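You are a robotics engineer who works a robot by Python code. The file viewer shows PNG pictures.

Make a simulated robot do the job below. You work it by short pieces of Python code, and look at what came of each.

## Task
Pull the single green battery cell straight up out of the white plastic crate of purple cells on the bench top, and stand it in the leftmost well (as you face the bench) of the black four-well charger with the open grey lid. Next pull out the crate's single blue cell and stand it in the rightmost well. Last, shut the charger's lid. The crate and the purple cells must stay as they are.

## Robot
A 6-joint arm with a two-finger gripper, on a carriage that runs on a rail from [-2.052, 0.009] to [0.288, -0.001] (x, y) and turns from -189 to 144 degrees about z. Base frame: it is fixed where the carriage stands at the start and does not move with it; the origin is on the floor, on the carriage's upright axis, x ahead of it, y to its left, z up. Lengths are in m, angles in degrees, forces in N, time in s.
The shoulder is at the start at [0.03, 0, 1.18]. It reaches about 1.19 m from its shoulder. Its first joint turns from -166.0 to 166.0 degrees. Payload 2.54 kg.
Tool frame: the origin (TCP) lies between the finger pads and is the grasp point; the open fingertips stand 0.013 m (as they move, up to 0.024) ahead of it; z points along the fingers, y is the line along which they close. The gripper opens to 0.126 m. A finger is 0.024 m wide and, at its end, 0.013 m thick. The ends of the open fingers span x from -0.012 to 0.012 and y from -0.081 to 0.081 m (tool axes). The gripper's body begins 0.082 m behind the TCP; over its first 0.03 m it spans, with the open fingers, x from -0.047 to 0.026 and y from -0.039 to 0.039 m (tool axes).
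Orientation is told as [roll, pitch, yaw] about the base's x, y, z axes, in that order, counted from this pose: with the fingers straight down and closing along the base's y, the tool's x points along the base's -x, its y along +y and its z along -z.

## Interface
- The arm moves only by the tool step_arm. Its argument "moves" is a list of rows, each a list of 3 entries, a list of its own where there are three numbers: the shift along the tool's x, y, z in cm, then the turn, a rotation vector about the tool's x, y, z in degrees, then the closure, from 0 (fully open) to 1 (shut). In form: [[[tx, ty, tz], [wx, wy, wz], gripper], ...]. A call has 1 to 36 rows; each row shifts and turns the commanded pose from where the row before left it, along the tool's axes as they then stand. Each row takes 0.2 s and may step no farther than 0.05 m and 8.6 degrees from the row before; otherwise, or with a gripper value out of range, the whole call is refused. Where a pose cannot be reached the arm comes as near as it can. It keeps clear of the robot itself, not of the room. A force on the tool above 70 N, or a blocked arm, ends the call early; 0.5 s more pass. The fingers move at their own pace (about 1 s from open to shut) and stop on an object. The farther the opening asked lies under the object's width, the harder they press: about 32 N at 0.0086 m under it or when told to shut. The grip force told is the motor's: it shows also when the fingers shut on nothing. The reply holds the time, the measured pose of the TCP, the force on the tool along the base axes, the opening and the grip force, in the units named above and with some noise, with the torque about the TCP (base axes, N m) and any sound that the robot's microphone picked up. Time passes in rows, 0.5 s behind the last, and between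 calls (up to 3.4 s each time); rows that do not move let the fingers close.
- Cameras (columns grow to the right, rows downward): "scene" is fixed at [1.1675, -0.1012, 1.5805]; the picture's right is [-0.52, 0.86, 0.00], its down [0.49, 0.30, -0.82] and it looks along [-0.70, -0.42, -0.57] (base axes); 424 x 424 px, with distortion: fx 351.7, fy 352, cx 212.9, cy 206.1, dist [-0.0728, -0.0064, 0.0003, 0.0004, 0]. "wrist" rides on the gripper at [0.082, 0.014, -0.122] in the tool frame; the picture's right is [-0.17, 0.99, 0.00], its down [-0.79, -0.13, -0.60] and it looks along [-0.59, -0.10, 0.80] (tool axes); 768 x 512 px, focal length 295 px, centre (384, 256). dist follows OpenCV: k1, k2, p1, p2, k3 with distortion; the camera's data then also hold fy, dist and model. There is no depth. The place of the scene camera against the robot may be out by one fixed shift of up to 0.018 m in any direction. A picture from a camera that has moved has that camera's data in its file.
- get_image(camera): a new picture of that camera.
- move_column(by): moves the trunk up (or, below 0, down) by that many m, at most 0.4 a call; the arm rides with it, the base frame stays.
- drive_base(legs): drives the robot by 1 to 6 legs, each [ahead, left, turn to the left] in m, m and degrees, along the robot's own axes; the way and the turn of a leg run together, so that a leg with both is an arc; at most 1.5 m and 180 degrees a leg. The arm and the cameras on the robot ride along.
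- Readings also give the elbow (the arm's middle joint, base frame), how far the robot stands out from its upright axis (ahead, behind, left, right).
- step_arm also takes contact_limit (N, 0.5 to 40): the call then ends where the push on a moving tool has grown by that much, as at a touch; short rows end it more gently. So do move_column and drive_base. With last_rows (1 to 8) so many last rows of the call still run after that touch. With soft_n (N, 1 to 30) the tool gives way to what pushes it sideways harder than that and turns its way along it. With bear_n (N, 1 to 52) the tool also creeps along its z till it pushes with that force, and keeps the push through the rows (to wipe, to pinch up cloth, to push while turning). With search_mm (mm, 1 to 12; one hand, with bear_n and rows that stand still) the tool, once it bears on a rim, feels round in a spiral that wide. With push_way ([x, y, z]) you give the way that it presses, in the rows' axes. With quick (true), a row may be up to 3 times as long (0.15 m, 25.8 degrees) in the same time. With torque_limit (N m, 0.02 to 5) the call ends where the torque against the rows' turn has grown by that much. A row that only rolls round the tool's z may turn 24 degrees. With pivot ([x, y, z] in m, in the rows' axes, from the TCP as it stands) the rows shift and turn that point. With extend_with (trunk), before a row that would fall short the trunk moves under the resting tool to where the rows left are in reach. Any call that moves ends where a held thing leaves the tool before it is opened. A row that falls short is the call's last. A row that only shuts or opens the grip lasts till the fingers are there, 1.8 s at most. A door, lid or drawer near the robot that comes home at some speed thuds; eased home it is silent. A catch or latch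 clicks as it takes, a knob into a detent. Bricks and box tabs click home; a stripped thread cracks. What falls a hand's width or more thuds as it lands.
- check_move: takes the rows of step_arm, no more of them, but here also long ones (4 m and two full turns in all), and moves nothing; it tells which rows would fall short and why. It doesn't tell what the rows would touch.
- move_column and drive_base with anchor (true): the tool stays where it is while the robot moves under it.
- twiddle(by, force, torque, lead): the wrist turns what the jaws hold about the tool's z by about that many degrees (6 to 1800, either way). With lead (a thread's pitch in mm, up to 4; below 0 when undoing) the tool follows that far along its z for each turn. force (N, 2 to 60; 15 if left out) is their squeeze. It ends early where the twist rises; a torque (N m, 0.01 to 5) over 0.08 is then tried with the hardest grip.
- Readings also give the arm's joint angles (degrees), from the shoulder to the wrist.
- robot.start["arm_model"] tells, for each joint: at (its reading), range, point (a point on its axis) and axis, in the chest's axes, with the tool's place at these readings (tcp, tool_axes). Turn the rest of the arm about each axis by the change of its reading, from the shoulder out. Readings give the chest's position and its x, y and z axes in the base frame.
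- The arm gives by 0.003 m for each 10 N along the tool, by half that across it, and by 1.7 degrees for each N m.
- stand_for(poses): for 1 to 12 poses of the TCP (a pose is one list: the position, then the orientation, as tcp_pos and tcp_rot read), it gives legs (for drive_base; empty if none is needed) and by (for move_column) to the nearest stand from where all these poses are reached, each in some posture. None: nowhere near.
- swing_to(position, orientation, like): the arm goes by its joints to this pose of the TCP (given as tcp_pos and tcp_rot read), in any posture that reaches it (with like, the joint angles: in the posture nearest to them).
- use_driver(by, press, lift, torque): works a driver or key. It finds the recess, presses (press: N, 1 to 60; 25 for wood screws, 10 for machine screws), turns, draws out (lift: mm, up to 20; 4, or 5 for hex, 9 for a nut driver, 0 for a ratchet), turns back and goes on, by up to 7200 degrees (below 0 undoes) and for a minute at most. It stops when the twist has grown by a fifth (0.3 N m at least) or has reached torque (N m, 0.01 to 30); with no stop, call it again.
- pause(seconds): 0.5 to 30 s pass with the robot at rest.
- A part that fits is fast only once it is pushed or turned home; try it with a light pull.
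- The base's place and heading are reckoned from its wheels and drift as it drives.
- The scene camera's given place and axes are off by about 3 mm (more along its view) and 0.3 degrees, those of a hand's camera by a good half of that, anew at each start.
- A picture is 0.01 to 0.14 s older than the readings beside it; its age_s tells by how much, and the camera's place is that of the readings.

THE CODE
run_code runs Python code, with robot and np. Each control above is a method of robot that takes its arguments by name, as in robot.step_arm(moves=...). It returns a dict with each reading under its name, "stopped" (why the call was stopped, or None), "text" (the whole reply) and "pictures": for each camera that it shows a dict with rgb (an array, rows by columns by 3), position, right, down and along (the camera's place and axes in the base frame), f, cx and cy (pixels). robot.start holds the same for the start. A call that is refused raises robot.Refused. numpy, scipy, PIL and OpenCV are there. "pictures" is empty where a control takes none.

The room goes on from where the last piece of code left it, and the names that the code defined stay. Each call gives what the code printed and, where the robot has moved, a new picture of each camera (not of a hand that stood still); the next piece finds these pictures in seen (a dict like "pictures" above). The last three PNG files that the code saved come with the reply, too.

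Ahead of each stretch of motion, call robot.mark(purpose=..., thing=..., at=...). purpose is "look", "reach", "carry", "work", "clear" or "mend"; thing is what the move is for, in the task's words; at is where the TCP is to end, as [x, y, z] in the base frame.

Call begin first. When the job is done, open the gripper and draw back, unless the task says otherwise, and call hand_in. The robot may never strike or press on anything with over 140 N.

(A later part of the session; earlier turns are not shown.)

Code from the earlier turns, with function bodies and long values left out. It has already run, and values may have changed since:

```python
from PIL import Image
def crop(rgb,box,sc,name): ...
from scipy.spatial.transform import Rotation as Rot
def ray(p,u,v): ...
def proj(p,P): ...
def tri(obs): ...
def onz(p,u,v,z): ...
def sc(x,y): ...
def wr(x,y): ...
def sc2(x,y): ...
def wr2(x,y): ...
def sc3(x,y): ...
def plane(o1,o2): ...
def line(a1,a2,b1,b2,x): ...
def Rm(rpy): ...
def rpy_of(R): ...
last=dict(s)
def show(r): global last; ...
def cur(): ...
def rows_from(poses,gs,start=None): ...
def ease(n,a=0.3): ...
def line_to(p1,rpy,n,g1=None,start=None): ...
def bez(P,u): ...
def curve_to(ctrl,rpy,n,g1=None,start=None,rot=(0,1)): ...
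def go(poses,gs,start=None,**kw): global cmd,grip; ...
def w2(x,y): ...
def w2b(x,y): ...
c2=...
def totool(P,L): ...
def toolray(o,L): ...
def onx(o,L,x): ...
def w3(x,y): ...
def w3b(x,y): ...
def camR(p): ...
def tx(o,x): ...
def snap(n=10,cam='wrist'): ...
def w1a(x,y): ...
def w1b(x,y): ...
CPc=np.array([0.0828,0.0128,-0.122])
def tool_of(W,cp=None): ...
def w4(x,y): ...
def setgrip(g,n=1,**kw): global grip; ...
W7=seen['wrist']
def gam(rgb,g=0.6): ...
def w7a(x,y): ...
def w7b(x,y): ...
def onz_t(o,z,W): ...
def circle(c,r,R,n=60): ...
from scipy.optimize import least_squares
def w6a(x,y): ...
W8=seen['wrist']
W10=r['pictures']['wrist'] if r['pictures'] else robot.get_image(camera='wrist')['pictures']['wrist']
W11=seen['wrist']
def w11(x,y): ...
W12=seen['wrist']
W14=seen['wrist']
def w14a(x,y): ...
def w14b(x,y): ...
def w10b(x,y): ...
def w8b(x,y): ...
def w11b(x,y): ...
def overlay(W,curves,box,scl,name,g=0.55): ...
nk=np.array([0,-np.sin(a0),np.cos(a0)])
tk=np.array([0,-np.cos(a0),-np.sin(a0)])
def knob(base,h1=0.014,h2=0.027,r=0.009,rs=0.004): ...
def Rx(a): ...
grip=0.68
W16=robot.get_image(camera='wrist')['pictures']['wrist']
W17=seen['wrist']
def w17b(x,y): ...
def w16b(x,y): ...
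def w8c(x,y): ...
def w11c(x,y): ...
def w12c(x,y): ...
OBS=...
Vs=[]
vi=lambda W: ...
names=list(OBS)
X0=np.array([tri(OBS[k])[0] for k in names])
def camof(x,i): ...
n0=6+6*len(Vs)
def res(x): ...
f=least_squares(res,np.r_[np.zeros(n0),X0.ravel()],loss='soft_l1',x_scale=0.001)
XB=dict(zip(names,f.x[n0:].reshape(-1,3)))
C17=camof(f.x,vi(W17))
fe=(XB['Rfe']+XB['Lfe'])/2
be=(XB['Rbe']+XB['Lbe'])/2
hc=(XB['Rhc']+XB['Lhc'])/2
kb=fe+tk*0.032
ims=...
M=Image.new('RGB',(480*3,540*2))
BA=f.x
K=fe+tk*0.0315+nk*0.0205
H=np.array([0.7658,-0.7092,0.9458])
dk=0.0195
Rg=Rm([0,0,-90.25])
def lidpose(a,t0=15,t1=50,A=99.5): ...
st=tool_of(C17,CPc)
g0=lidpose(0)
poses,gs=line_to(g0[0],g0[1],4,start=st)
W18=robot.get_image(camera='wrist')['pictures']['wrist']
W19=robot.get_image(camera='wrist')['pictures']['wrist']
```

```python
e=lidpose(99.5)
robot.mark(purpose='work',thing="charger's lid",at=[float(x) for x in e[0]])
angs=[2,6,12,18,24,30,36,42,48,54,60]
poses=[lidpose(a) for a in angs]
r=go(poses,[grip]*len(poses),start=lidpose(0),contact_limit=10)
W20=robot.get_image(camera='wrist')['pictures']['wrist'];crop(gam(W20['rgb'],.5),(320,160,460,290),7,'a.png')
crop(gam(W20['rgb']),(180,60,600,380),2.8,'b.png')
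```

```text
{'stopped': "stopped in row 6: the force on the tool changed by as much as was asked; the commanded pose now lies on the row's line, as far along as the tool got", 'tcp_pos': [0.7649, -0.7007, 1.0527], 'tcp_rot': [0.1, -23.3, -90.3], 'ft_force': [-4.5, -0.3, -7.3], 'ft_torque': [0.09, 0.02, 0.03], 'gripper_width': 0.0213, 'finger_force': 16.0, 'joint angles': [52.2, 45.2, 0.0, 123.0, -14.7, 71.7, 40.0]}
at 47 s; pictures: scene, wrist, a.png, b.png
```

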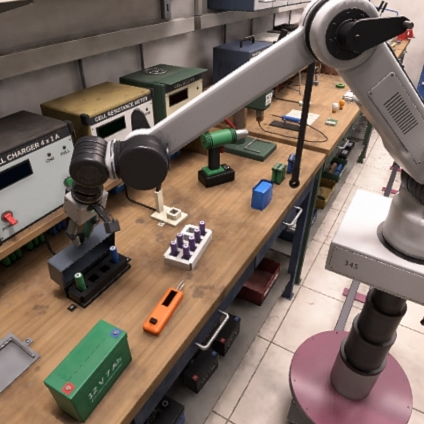

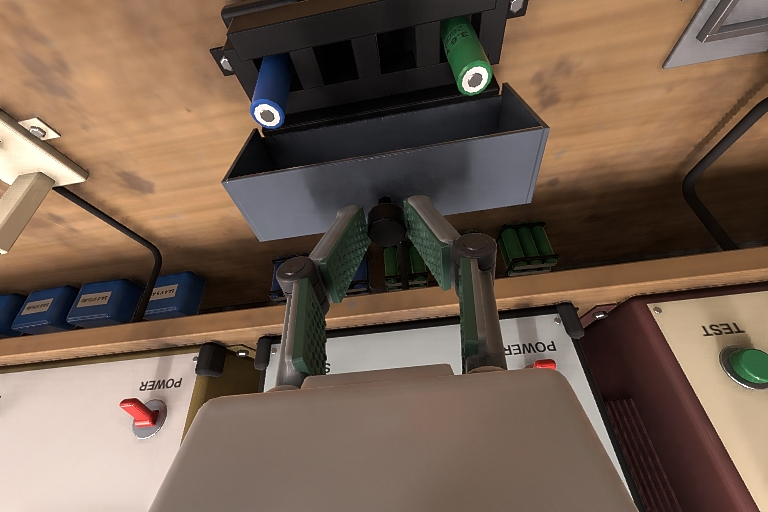

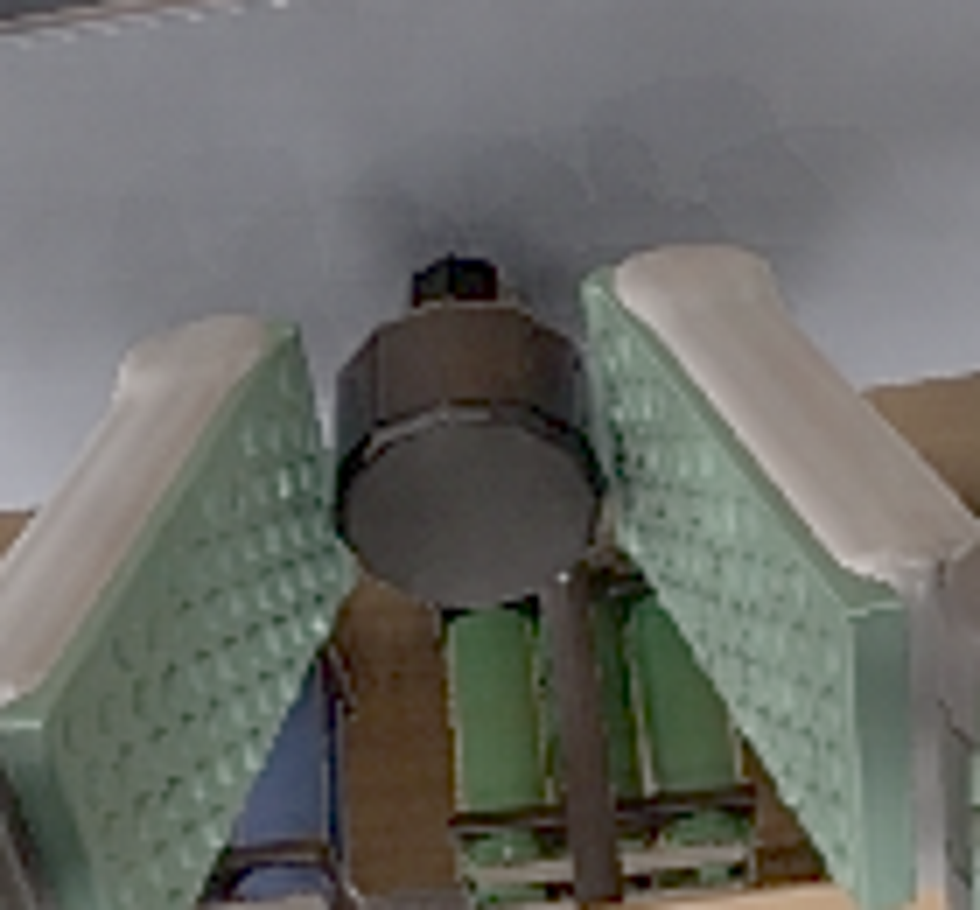

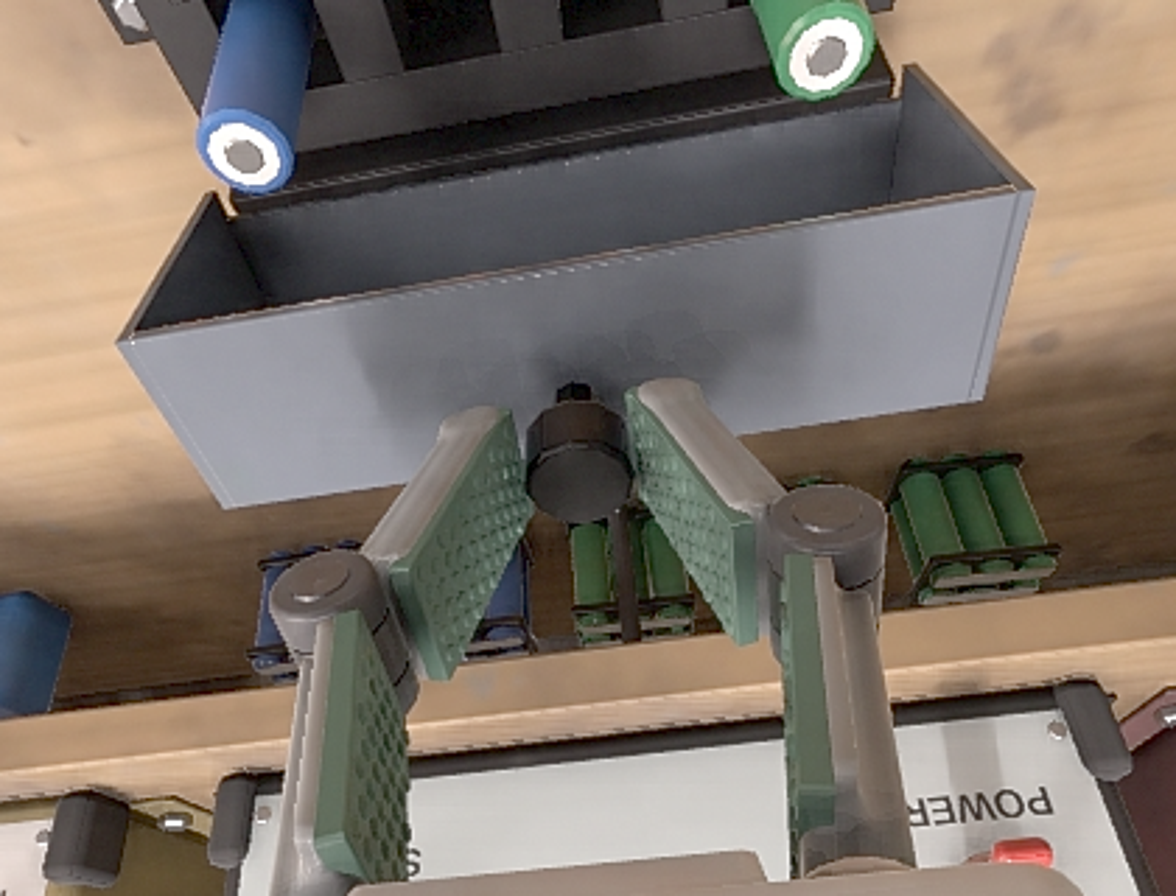

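```python
def w19b(x,y): return (W19,190+x/3-.5,y/3-.5)
def w20b(x,y): return (W20,180+x/2.8-.5,60+y/2.8-.5)
crop(gam(W20['rgb']),(200,0,560,150),3.3,'a.png')
o19={'Rfe':(63,555),'Rbe':(201,696),'Lfe':(1109,381),'Lbe':(1025,575),'Rhc':(129,313),'Lhc':(986,146),'Rrw':(159,343),'Lrw':(963,193),'wRa':(129,51),'w3c':(484,130),'w2d':(556,117),'w2c':(676,92),'green':(875,54),'blue':(150,188)}
def pnp(W,obs,conv,pts3):
    c0=camof(BA,vi(W17));Rc=camR(W)@Rot.from_rotvec(BA[3:6]).as_matrix();P0=W['position']+camR(W)@BA[:3]
    def mk(d):
        Rn=Rot.from_rotvec(d[3:]).as_matrix()@Rc;return dict(W,position=P0+d[:3],right=Rn[:,0],down=Rn[:,1],along=Rn[:,2])
    uv=np.array([conv(*obs[k])[1:] for k in obs]);P=np.array([pts3[k] for k in obs])
    f=least_squares(lambda d:np.r_[((proj(mk(d),P)-uv)/0.5).ravel(),d[:3]/0.0015,d[3:]/0.002],np.zeros(6),x_scale=.001,loss='soft_l1')
    print('pnp',f.x,np.sqrt(np.mean(f.fun**2)));return mk(f.x)
C19=pnp(W19,o19,w19b,XB);t19=tool_of(C19,CPc);print(t19[0],lidpose(0)[0],t19[1].T@(K-t19[0]))
```

```text
pnp [-0.0004  0.0001 -0.0009  0.0005 -0.      0.0004] 0.7882562694451059
[ 0.7657 -0.7425  1.0462] [ 0.7658 -0.7436  1.0468] [-0.0011  0.0001  0.0192]
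at 47 s; pictures: a.png
```

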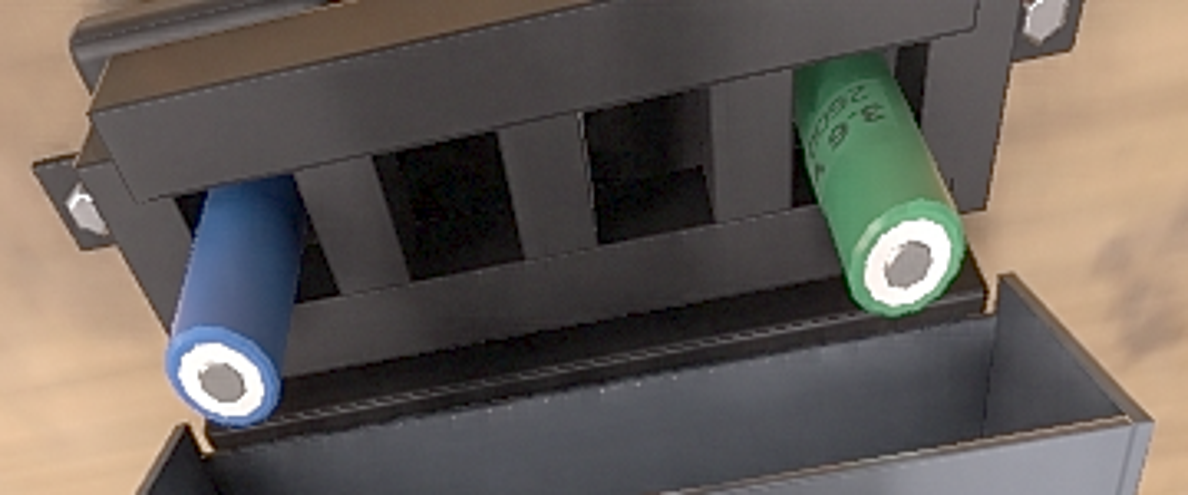

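```python
def w20a(x,y): return (W20,200+x/3.3-.5,y/3.3-.5)
stat20={'wRa':(174,198),'w3c':(526,259),'w2d':(598,244),'w2c':(715,222),'blk':(89,114),'green':(908,262),'blue':(222,380)}
lid20={'Rfe':(116,344),'Rbe':(222,510),'Lfe':(1035,190),'Lbe':(984,401),'Rhc':(207,193),'Lhc':(916,64),'Rrw':(230,219),'Lrw':(903,96)}
def fitlid(W,stat,cs,lid,cl,a0,Hprior=H,sig=0.01):
    Rc=camR(W)@Rot.from_rotvec(BA[3:6]).as_matrix();P0=W['position']+camR(W)@BA[:3]
    def mk(d):
        Rn=Rot.from_rotvec(d[3:6]).as_matrix()@Rc;return dict(W,position=P0+d[:3],right=Rn[:,0],down=Rn[:,1],along=Rn[:,2])
    uv=np.array([cs(*stat[k])[1:] for k in stat]+[cl(*lid[k])[1:] for k in lid])
    def pts(d):
        h=Hprior+[0,d[7],d[8]];ax=np.array([1,-0.004,0]);Rl=Rot.from_rotvec(-d[6]*ax).as_matrix()
        return np.array([XB[k] for k in stat]+[h+Rl@(XB[k]-h) for k in lid])
    f=least_squares(lambda d:np.r_[((proj(mk(d),pts(d))-uv)/0.5).ravel(),d[:3]/0.001,d[3:6]/0.002,d[7:9]/sig],np.r_[np.zeros(6),np.radians(a0),0,0],x_scale=.001,loss='soft_l1')
    cov=np.linalg.inv(f.jac.T@f.jac);print('rms',np.sqrt(np.mean(f.fun**2)),'a',np.degrees(f.x[6]),'hinge',Hprior+[0,f.x[7],f.x[8]],'sd',np.sqrt(np.diag(cov))[6:],f.x[:6])
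    return mk(f.x),np.degrees(f.x[6]),Hprior+[0,f.x[7],f.x[8]]
C20,a20,H20=fitlid(W20,stat20,w20a,lid20,w20b,24)
t20=tool_of(C20,CPc);K20=H20+Rx(-a20)@(K-H20);print(t20[0],lidpose(a20)[0],'knob in tool',t20[1].T@(K20-t20[0]),rpy_of(t20[1]))
r=robot.check_move(moves=[[[0,0,0],[0,0,0],grip]]);print(last['text'])
```

```text
rms 0.7851887225724212 a 22.4001399523271 hinge [ 0.7658 -0.7071  0.9434] sd [0.0047 0.0012 0.0008] [-0.0002 -0.     -0.0005 -0.0001  0.0008 -0.001 ]
[ 0.7659 -0.7047  1.0545] [ 0.7658 -0.7068  1.0547] knob in tool [-0.0011 -0.0001  0.0192] [  0.0168 -23.3807 -90.1548]
time: 46.8
tcp_pos: [0.7649, -0.7007, 1.0527]
tcp_rot: [0.1, -23.3, -90.3]
ft_force: [-4.5, -0.3, -7.3]
ft_torque: [0.09, 0.02, 0.03]
gripper_width: 0.0213
finger_force: 16.0
joint angles: [52.2, 45.2, 0.0, 123.0, -14.7, 71.7, 40.0]
elbow: [0.4953, -0.2536, 1.4942]
joints allow a turn about the tool's z of: [130.0, -210.0]
trunk travel left (down, up): [-0.4, 0.09]
robot x, y, heading: [0.2713, -0.0017, -0.1]
stands out: [0.552, 2.554, 0.304, 0.718]
chest position: [0.2718, -0.002, 1.1796]
chest axes: [[1.0, -0.0074, -0.0001], [0.0074, 1.0, 0.0002], [0.0001, -0.0002, 1.0]]
stopped in row 6: the force on the tool changed by as much as was asked; the commanded pose now lies on the row's line, as far along as the tool got
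at 47 s; pictures: scene, wrist
```

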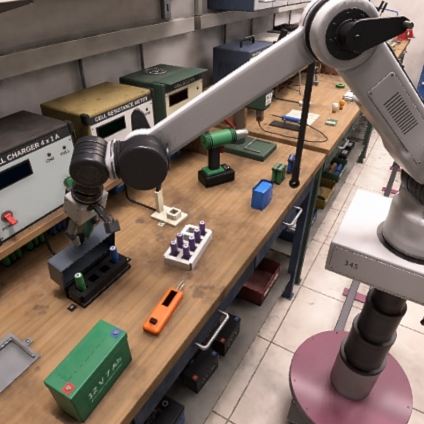

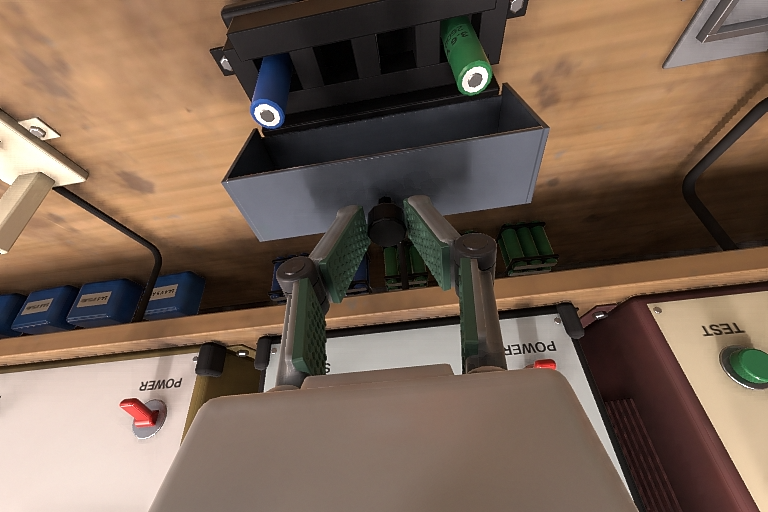

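```python
H=np.array([0.7658,-0.7075,0.9438]);kt=np.array([-0.0011,0,0.0192])
def lidpose(a,t0=15.5,t1=50,A=99.5):
    R=Rx(-(t0+(t1-t0)*a/A))@Rg;k=H+Rx(-a)@(K-H);return k-R@kt,R
st=(t20[0]+[0.0007,0,0.002],lidpose(a20)[1]);print(st[0],lidpose(a20)[0])
angs=[25,30,36,42,48,54,60,66,72,78,84,88]
poses=[lidpose(a) for a in angs]
r=go(poses,[grip]*len(poses),start=st,contact_limit=16)
W21=robot.get_image(camera='wrist')['pictures']['wrist']
crop(gam(W21['rgb']),(180,60,600,380),2.8,'b.png')
```

```text
[ 0.7666 -0.7047  1.0565] [ 0.7658 -0.7049  1.0545]
{'stopped': None, 'tcp_pos': [0.765, -0.6095, 0.999], 'tcp_rot': [0.2, -46.5, -90.4], 'ft_force': [-1.2, -5.5, -2.1], 'ft_torque': [-0.03, 0.1, -0.05], 'gripper_width': 0.0213, 'finger_force': 16.0, 'joint angles': [42.8, 43.4, 0.0, 146.2, -37.6, 60.3, 57.4]}
at 52 s; pictures: scene, wrist, b.png
```

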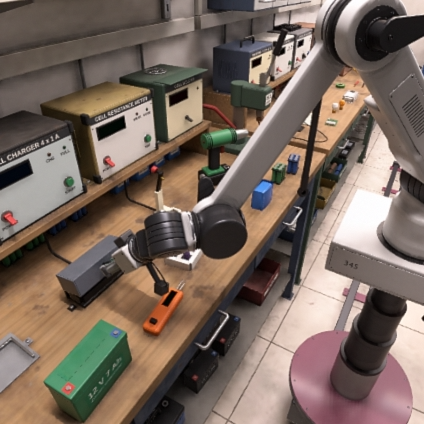

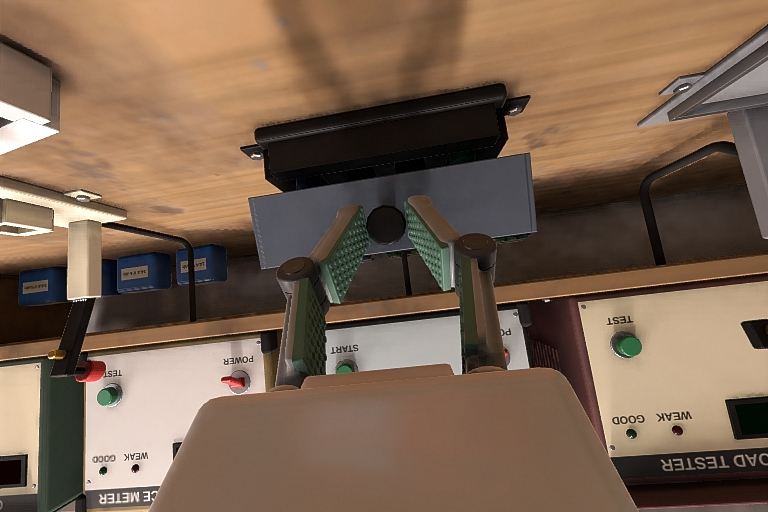

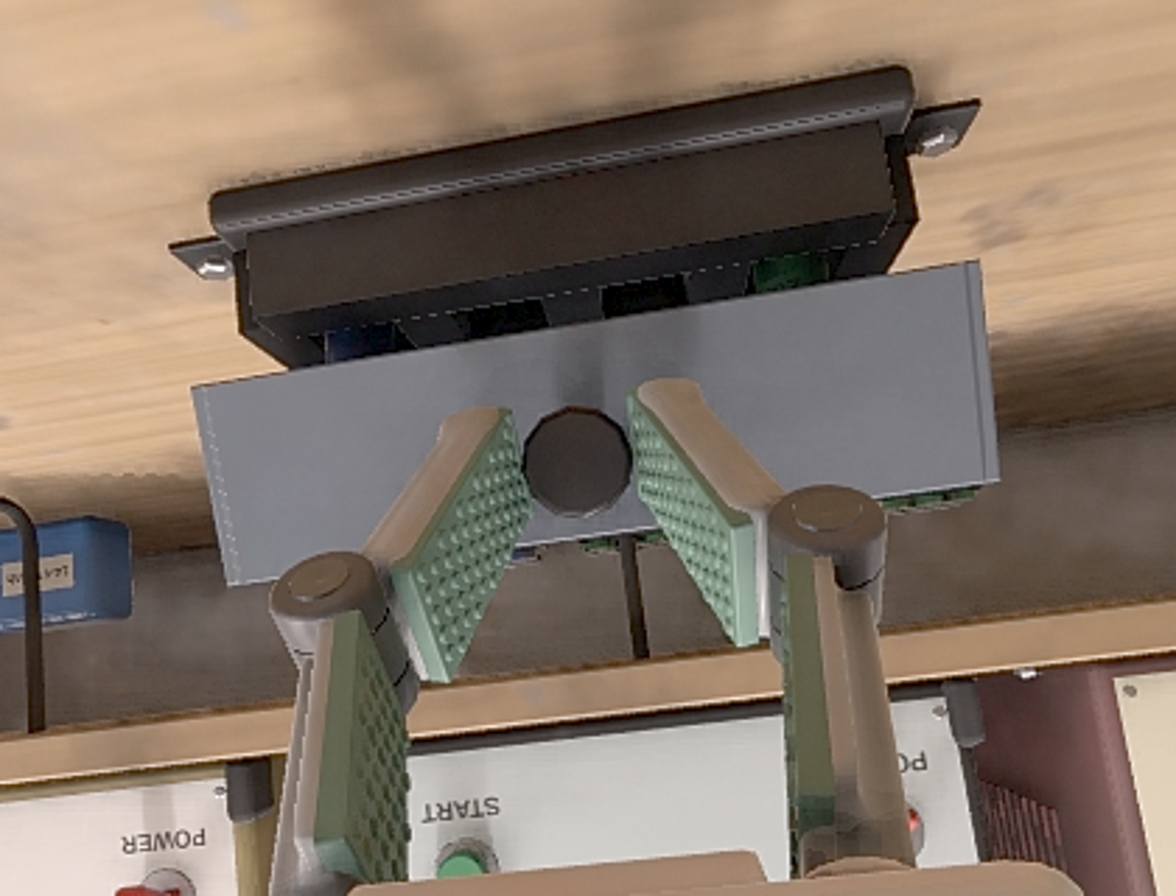

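```python
def w21b(x,y): return (W21,180+x/2.8-.5,60+y/2.8-.5)
print('blk L',*tri([w14b(658,66),w16b(815,79),w7b(945,112)]))
XB['blkL']=tri([(camof(BA,vi(o[0])),o[1],o[2]) for o in[w14b(658,66),w16b(815,79),w7b(945,112)]])[0]
stat21={'blk':(254,316),'blkL':(893,210),'wRa':(307,334)}
lid21={'Rfe':(191,387),'Rbe':(227,586),'Lfe':(978,260),'Lbe':(999,481)}
C21,a21,H21=fitlid(W21,stat21,w21b,lid21,w21b,88,H,0.003)
t21=tool_of(C21,CPc);print(t21[0],lidpose(a21)[0],t21[1].T@(H21+Rx(-a21)@(K-H21)-t21[0]))
```

```text
blk L [ 0.8417 -0.6477  0.9348] [0.0012, 0.0005, 0.0008]
rms 0.693423125495598 a 86.38941820466026 hinge [ 0.7658 -0.7083  0.9436] sd [0.0151 0.0006 0.0008] [-0.0008 -0.0012  0.     -0.0004  0.0013  0.    ]
[ 0.7665 -0.6117  1.0009] [ 0.7658 -0.6117  1.0028] [-0.0017 -0.0007  0.019 ]
at 52 s; pictures: none, as the robot has not moved
```

```python
H=np.array([0.7658,-0.7081,0.9437])
a_s=87.3
p_s,R_s=lidpose(a_s);st=(p_s+[0,0.001,0],R_s)
angs=[89.5,92.5,95,97,98.3,99.3,100.2,101.1,102,102.9,103.8]
poses=[lidpose(a) for a in angs]
r=go(poses,[grip]*len(poses),start=st,contact_limit=7);print(r['text'])
W22=robot.get_image(camera='wrist')['pictures']['wrist']
crop(gam(W22['rgb']),(180,60,600,380),2.8,'b.png')
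```

```text
{'stopped': "stopped in row 11: the force on the tool changed by as much as was asked; the commanded pose now lies on the row's line, as far along as the tool got", 'tcp_pos': [0.7658, -0.6002, 0.9783], 'tcp_rot': [0.2, -51.0, -90.4], 'ft_force': [-0.7, 0.0, -2.2], 'ft_torque': [0.06, 0.0, -0.03], 'gripper_width': 0.0213, 'finger_force': 15.8, 'joint angles': [41.4, 46.4, 0.0, 151.2, -42.7, 58.8, 60.9]}
time: 54.7
tcp_pos: [0.7658, -0.6002, 0.9783]
tcp_rot: [0.2, -51.0, -90.4]
ft_force: [-0.7, 0.0, -2.2]
ft_torque: [0.06, 0.0, -0.03]
gripper_width: 0.0213
finger_force: 15.8
joint angles: [41.4, 46.4, 0.0, 151.2, -42.7, 58.8, 60.9]
elbow: [0.5445, -0.216, 1.4877]
joints allow a turn about the tool's z of: [110.0, -230.0]
trunk travel left (down, up): [-0.4, 0.09]
robot x, y, heading: [0.2713, -0.0017, -0.1]
stands out: [0.549, 2.554, 0.304, 0.623]
chest position: [0.2717, -0.0019, 1.1796]
chest axes: [[1.0, -0.0073, 0.0], [0.0073, 1.0, 0.0001], [0.0, -0.0001, 1.0]]
stopped in row 11: the force on the tool changed by as much as was asked; the commanded pose now lies on the row's line, as far along as the tool got
at 55 s; pictures: scene, wrist, b.png
```

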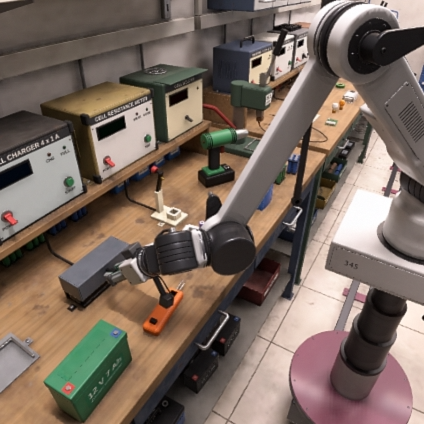

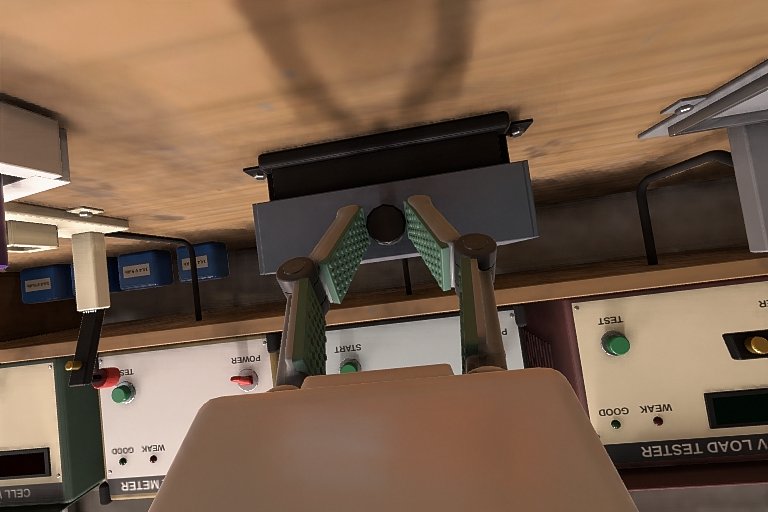

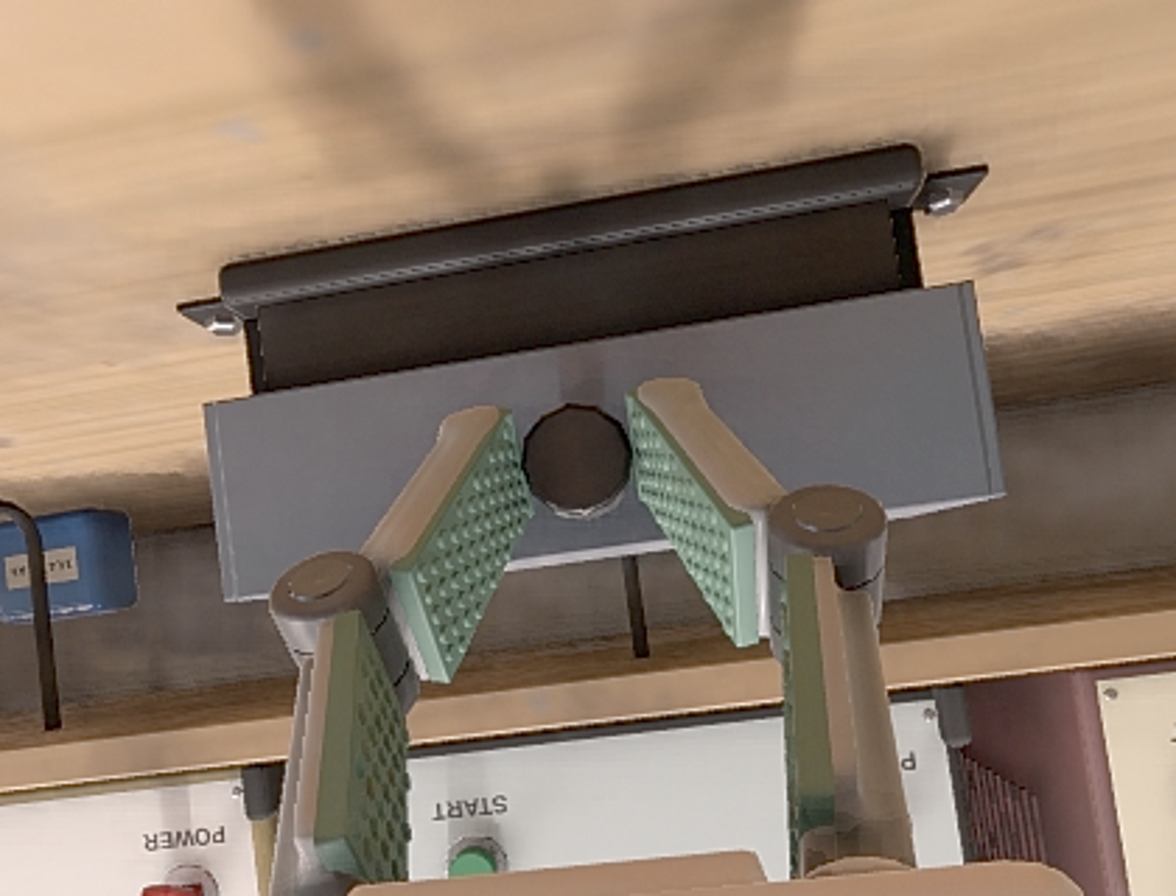

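```python
def w22b(x,y): return (W22,180+x/2.8-.5,60+y/2.8-.5)
# tab corners and block foot as fixed points
tabs={'tabR':[(C21,*w21b(167,246)[1:]),(camof(BA,vi(W14)),*w14b(13,200)[1:]),(camof(BA,vi(W16)),*w16b(18,245)[1:]),(camof(BA,vi(W11)),*w11b(41,181)[1:])],
'tabL':[(C21,*w21b(982,98)[1:]),(camof(BA,vi(W7)),*w7b(1097,128)[1:]),(camof(BA,vi(W10)),*w10b(1090,152)[1:]),(camof(BA,vi(W16)),*w16b(857,105)[1:])]}
for k,o in tabs.items(): XB[k],e=tri(o);print(k,XB[k],e)
stat22={'tabR':(176,303),'tabL':(989,165)}
lid22={'Rfe':(203,404),'Rbe':(224,602),'Lfe':(972,281),'Lbe':(1005,493)}
C22,a22,H22=fitlid(W22,stat22,w22b,lid22,w22b,100,H,0.001)
for k in('Rfe','Rbe','Rhc','Rrt'):print(k,H22+Rx(-a22)@(XB[k]-H22))
crop(seen['scene']['rgb'],(40,215,160,325),8,'a.png')
```

```text
tabR [ 0.659  -0.6664  0.9013] [0.0005, 0.0004, 0.0004, 0.0005]
tabL [ 0.8732 -0.6674  0.9015] [0.0005, 0.0001, 0.0005, 0.0002]
rms 0.48053200076304503 a 99.15911508565617 hinge [ 0.7658 -0.7085  0.9436] sd [0.0124 0.0005 0.0005] [-0.0001  0.     -0.0003  0.0002  0.0006  0.0005]
Rfe [ 0.6785 -0.6393  0.9376]
Rbe [ 0.6778 -0.6395  0.9842]
Rhc [ 0.678  -0.7071  0.9373]
Rrt [ 0.6783 -0.7077  0.9839]
at 55 s; pictures: a.png
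```

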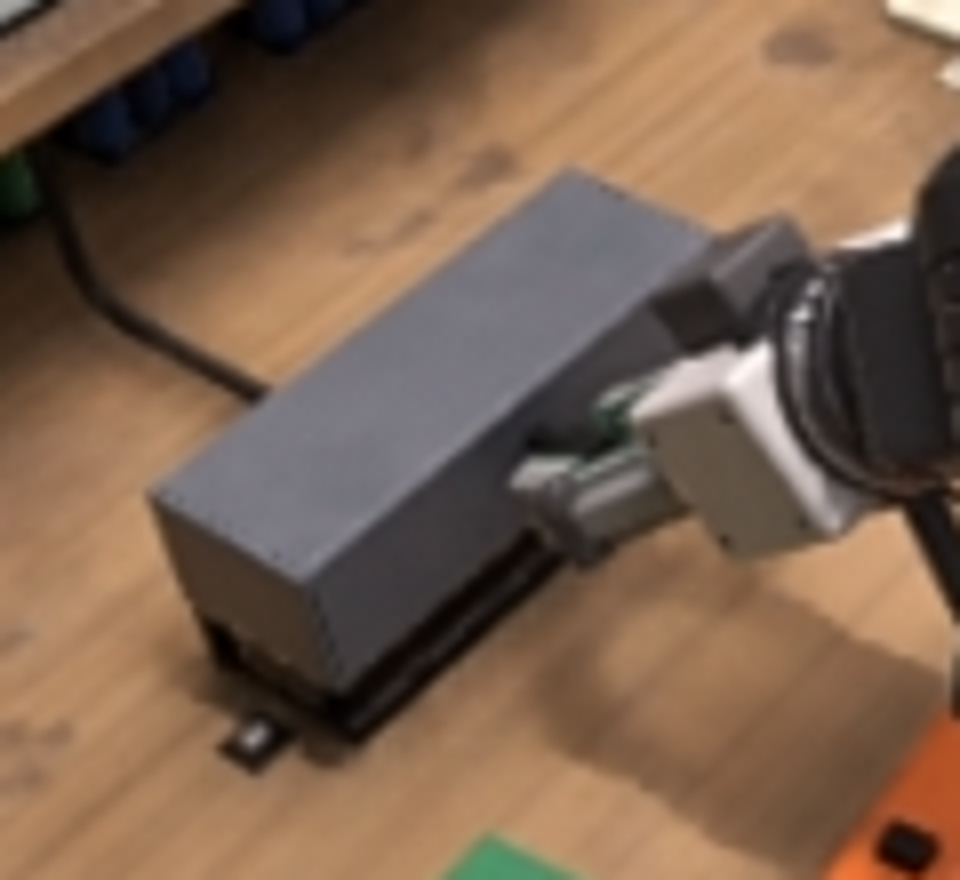

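```python
st=cur();z=st[1][:,2]
tgt=st[0]-z*0.09+[0,0,0.08]
robot.mark(purpose='clear',thing="charger's lid",at=[float(x) for x in tgt])
rows=[[[0,0,0],[0,0,0],0.70]];grip=0.70
poses,gs=curve_to([st[0]-z*0.06,tgt],Rx(-30)@Rg,8,0.0,start=st,rot=(0.2,1))
rows+=rows_from(poses,gs,st)
print(robot.check_move(moves=rows)['text'])
r=robot.step_arm(moves=rows);grip=0;show(r)
```

```text
every row is in reach
{'stopped': None, 'tcp_pos': [0.7649, -0.5294, 1.1153], 'tcp_rot': [0.2, -30.8, -90.1], 'ft_force': [0.0, 0.6, -0.3], 'ft_torque': [-0.01, -0.01, 0.01], 'gripper_width': 0.1246, 'finger_force': 0.1, 'joint angles': [40.9, 26.3, 0.0, 129.6, -24.1, 70.1, 53.1]}
at 58 s; pictures: scene, wrist
```

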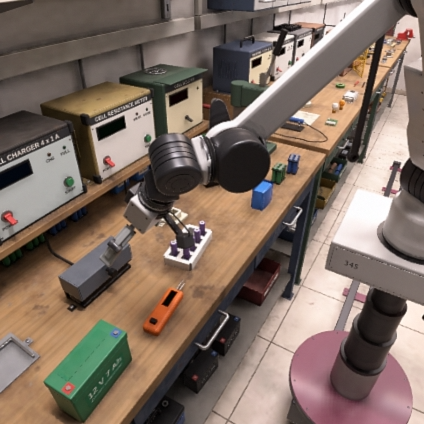

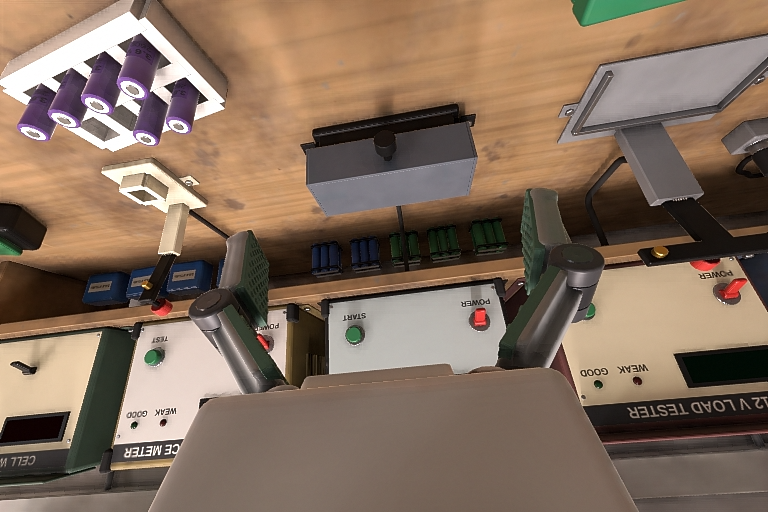

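```python
W23=seen['wrist']
Rc=camR(W23)@Rot.from_rotvec(BA[3:6]).as_matrix();C23=dict(W23,position=W23['position']+camR(W23)@BA[:3],right=Rc[:,0],down=Rc[:,1],along=Rc[:,2])
cl=lambda k,a=99.4:H22+Rx(-a)@(XB[k]-H22)
Lrt=XB['Rrt']+(XB['Lbe']-XB['Rbe']);XB['Lrt']=Lrt
curves=[(np.array([cl(k) for k in('Rfe','Lfe','Lbe','Rbe','Rfe')]),'red'),(np.array([cl(k) for k in('Rbe','Rrt','Lrt','Lbe')]),'red')]
overlay(C23,curves,(290,90,490,230),5,'a.png',0.7)
cs=[(circle(onz(*w2(*c2[k]),0.969),0.009,np.eye(3)),'lime') for k in('p3','p4','q1','q2','q3','q4')]
overlay(C23,cs,(0,0,240,170),4,'b.png',0.9)
```

```text
at 58 s; pictures: a.png, b.png
```

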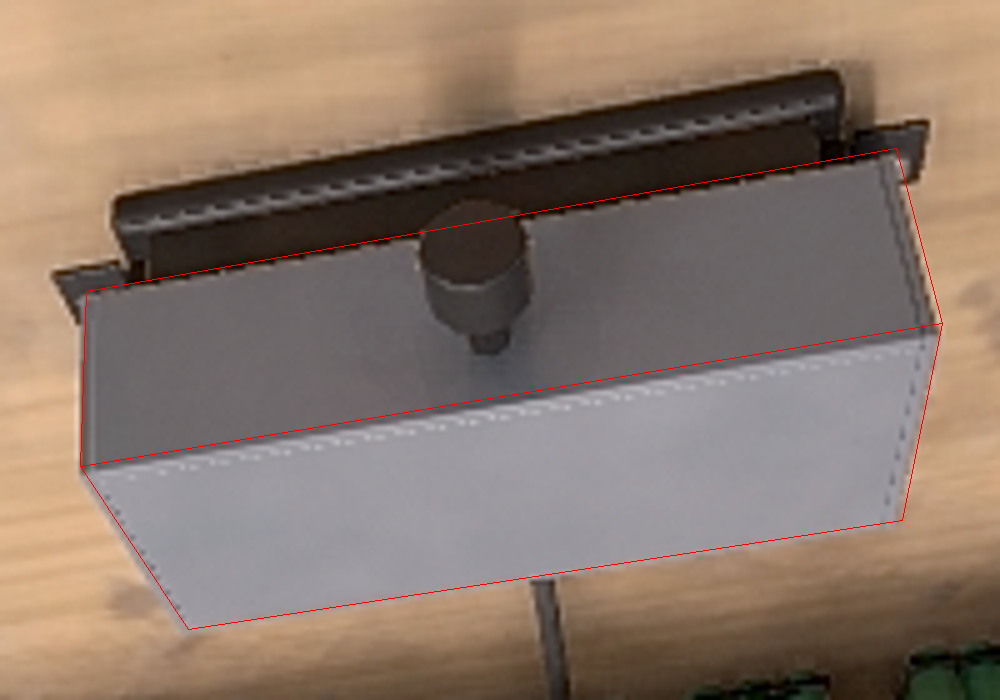

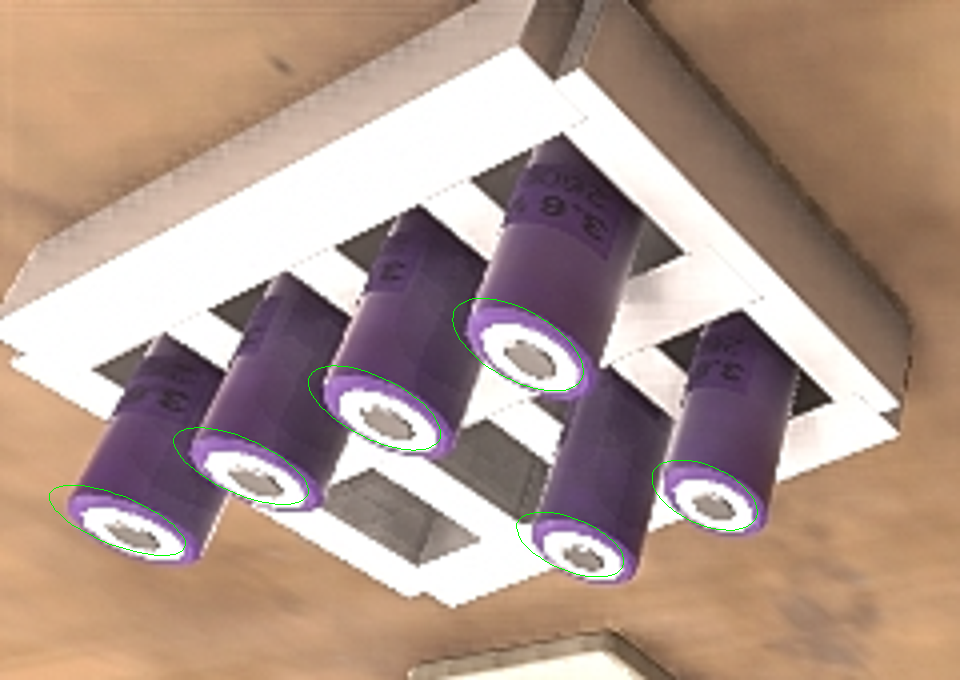

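Request:
hand_in()

```text
Handed in.
```

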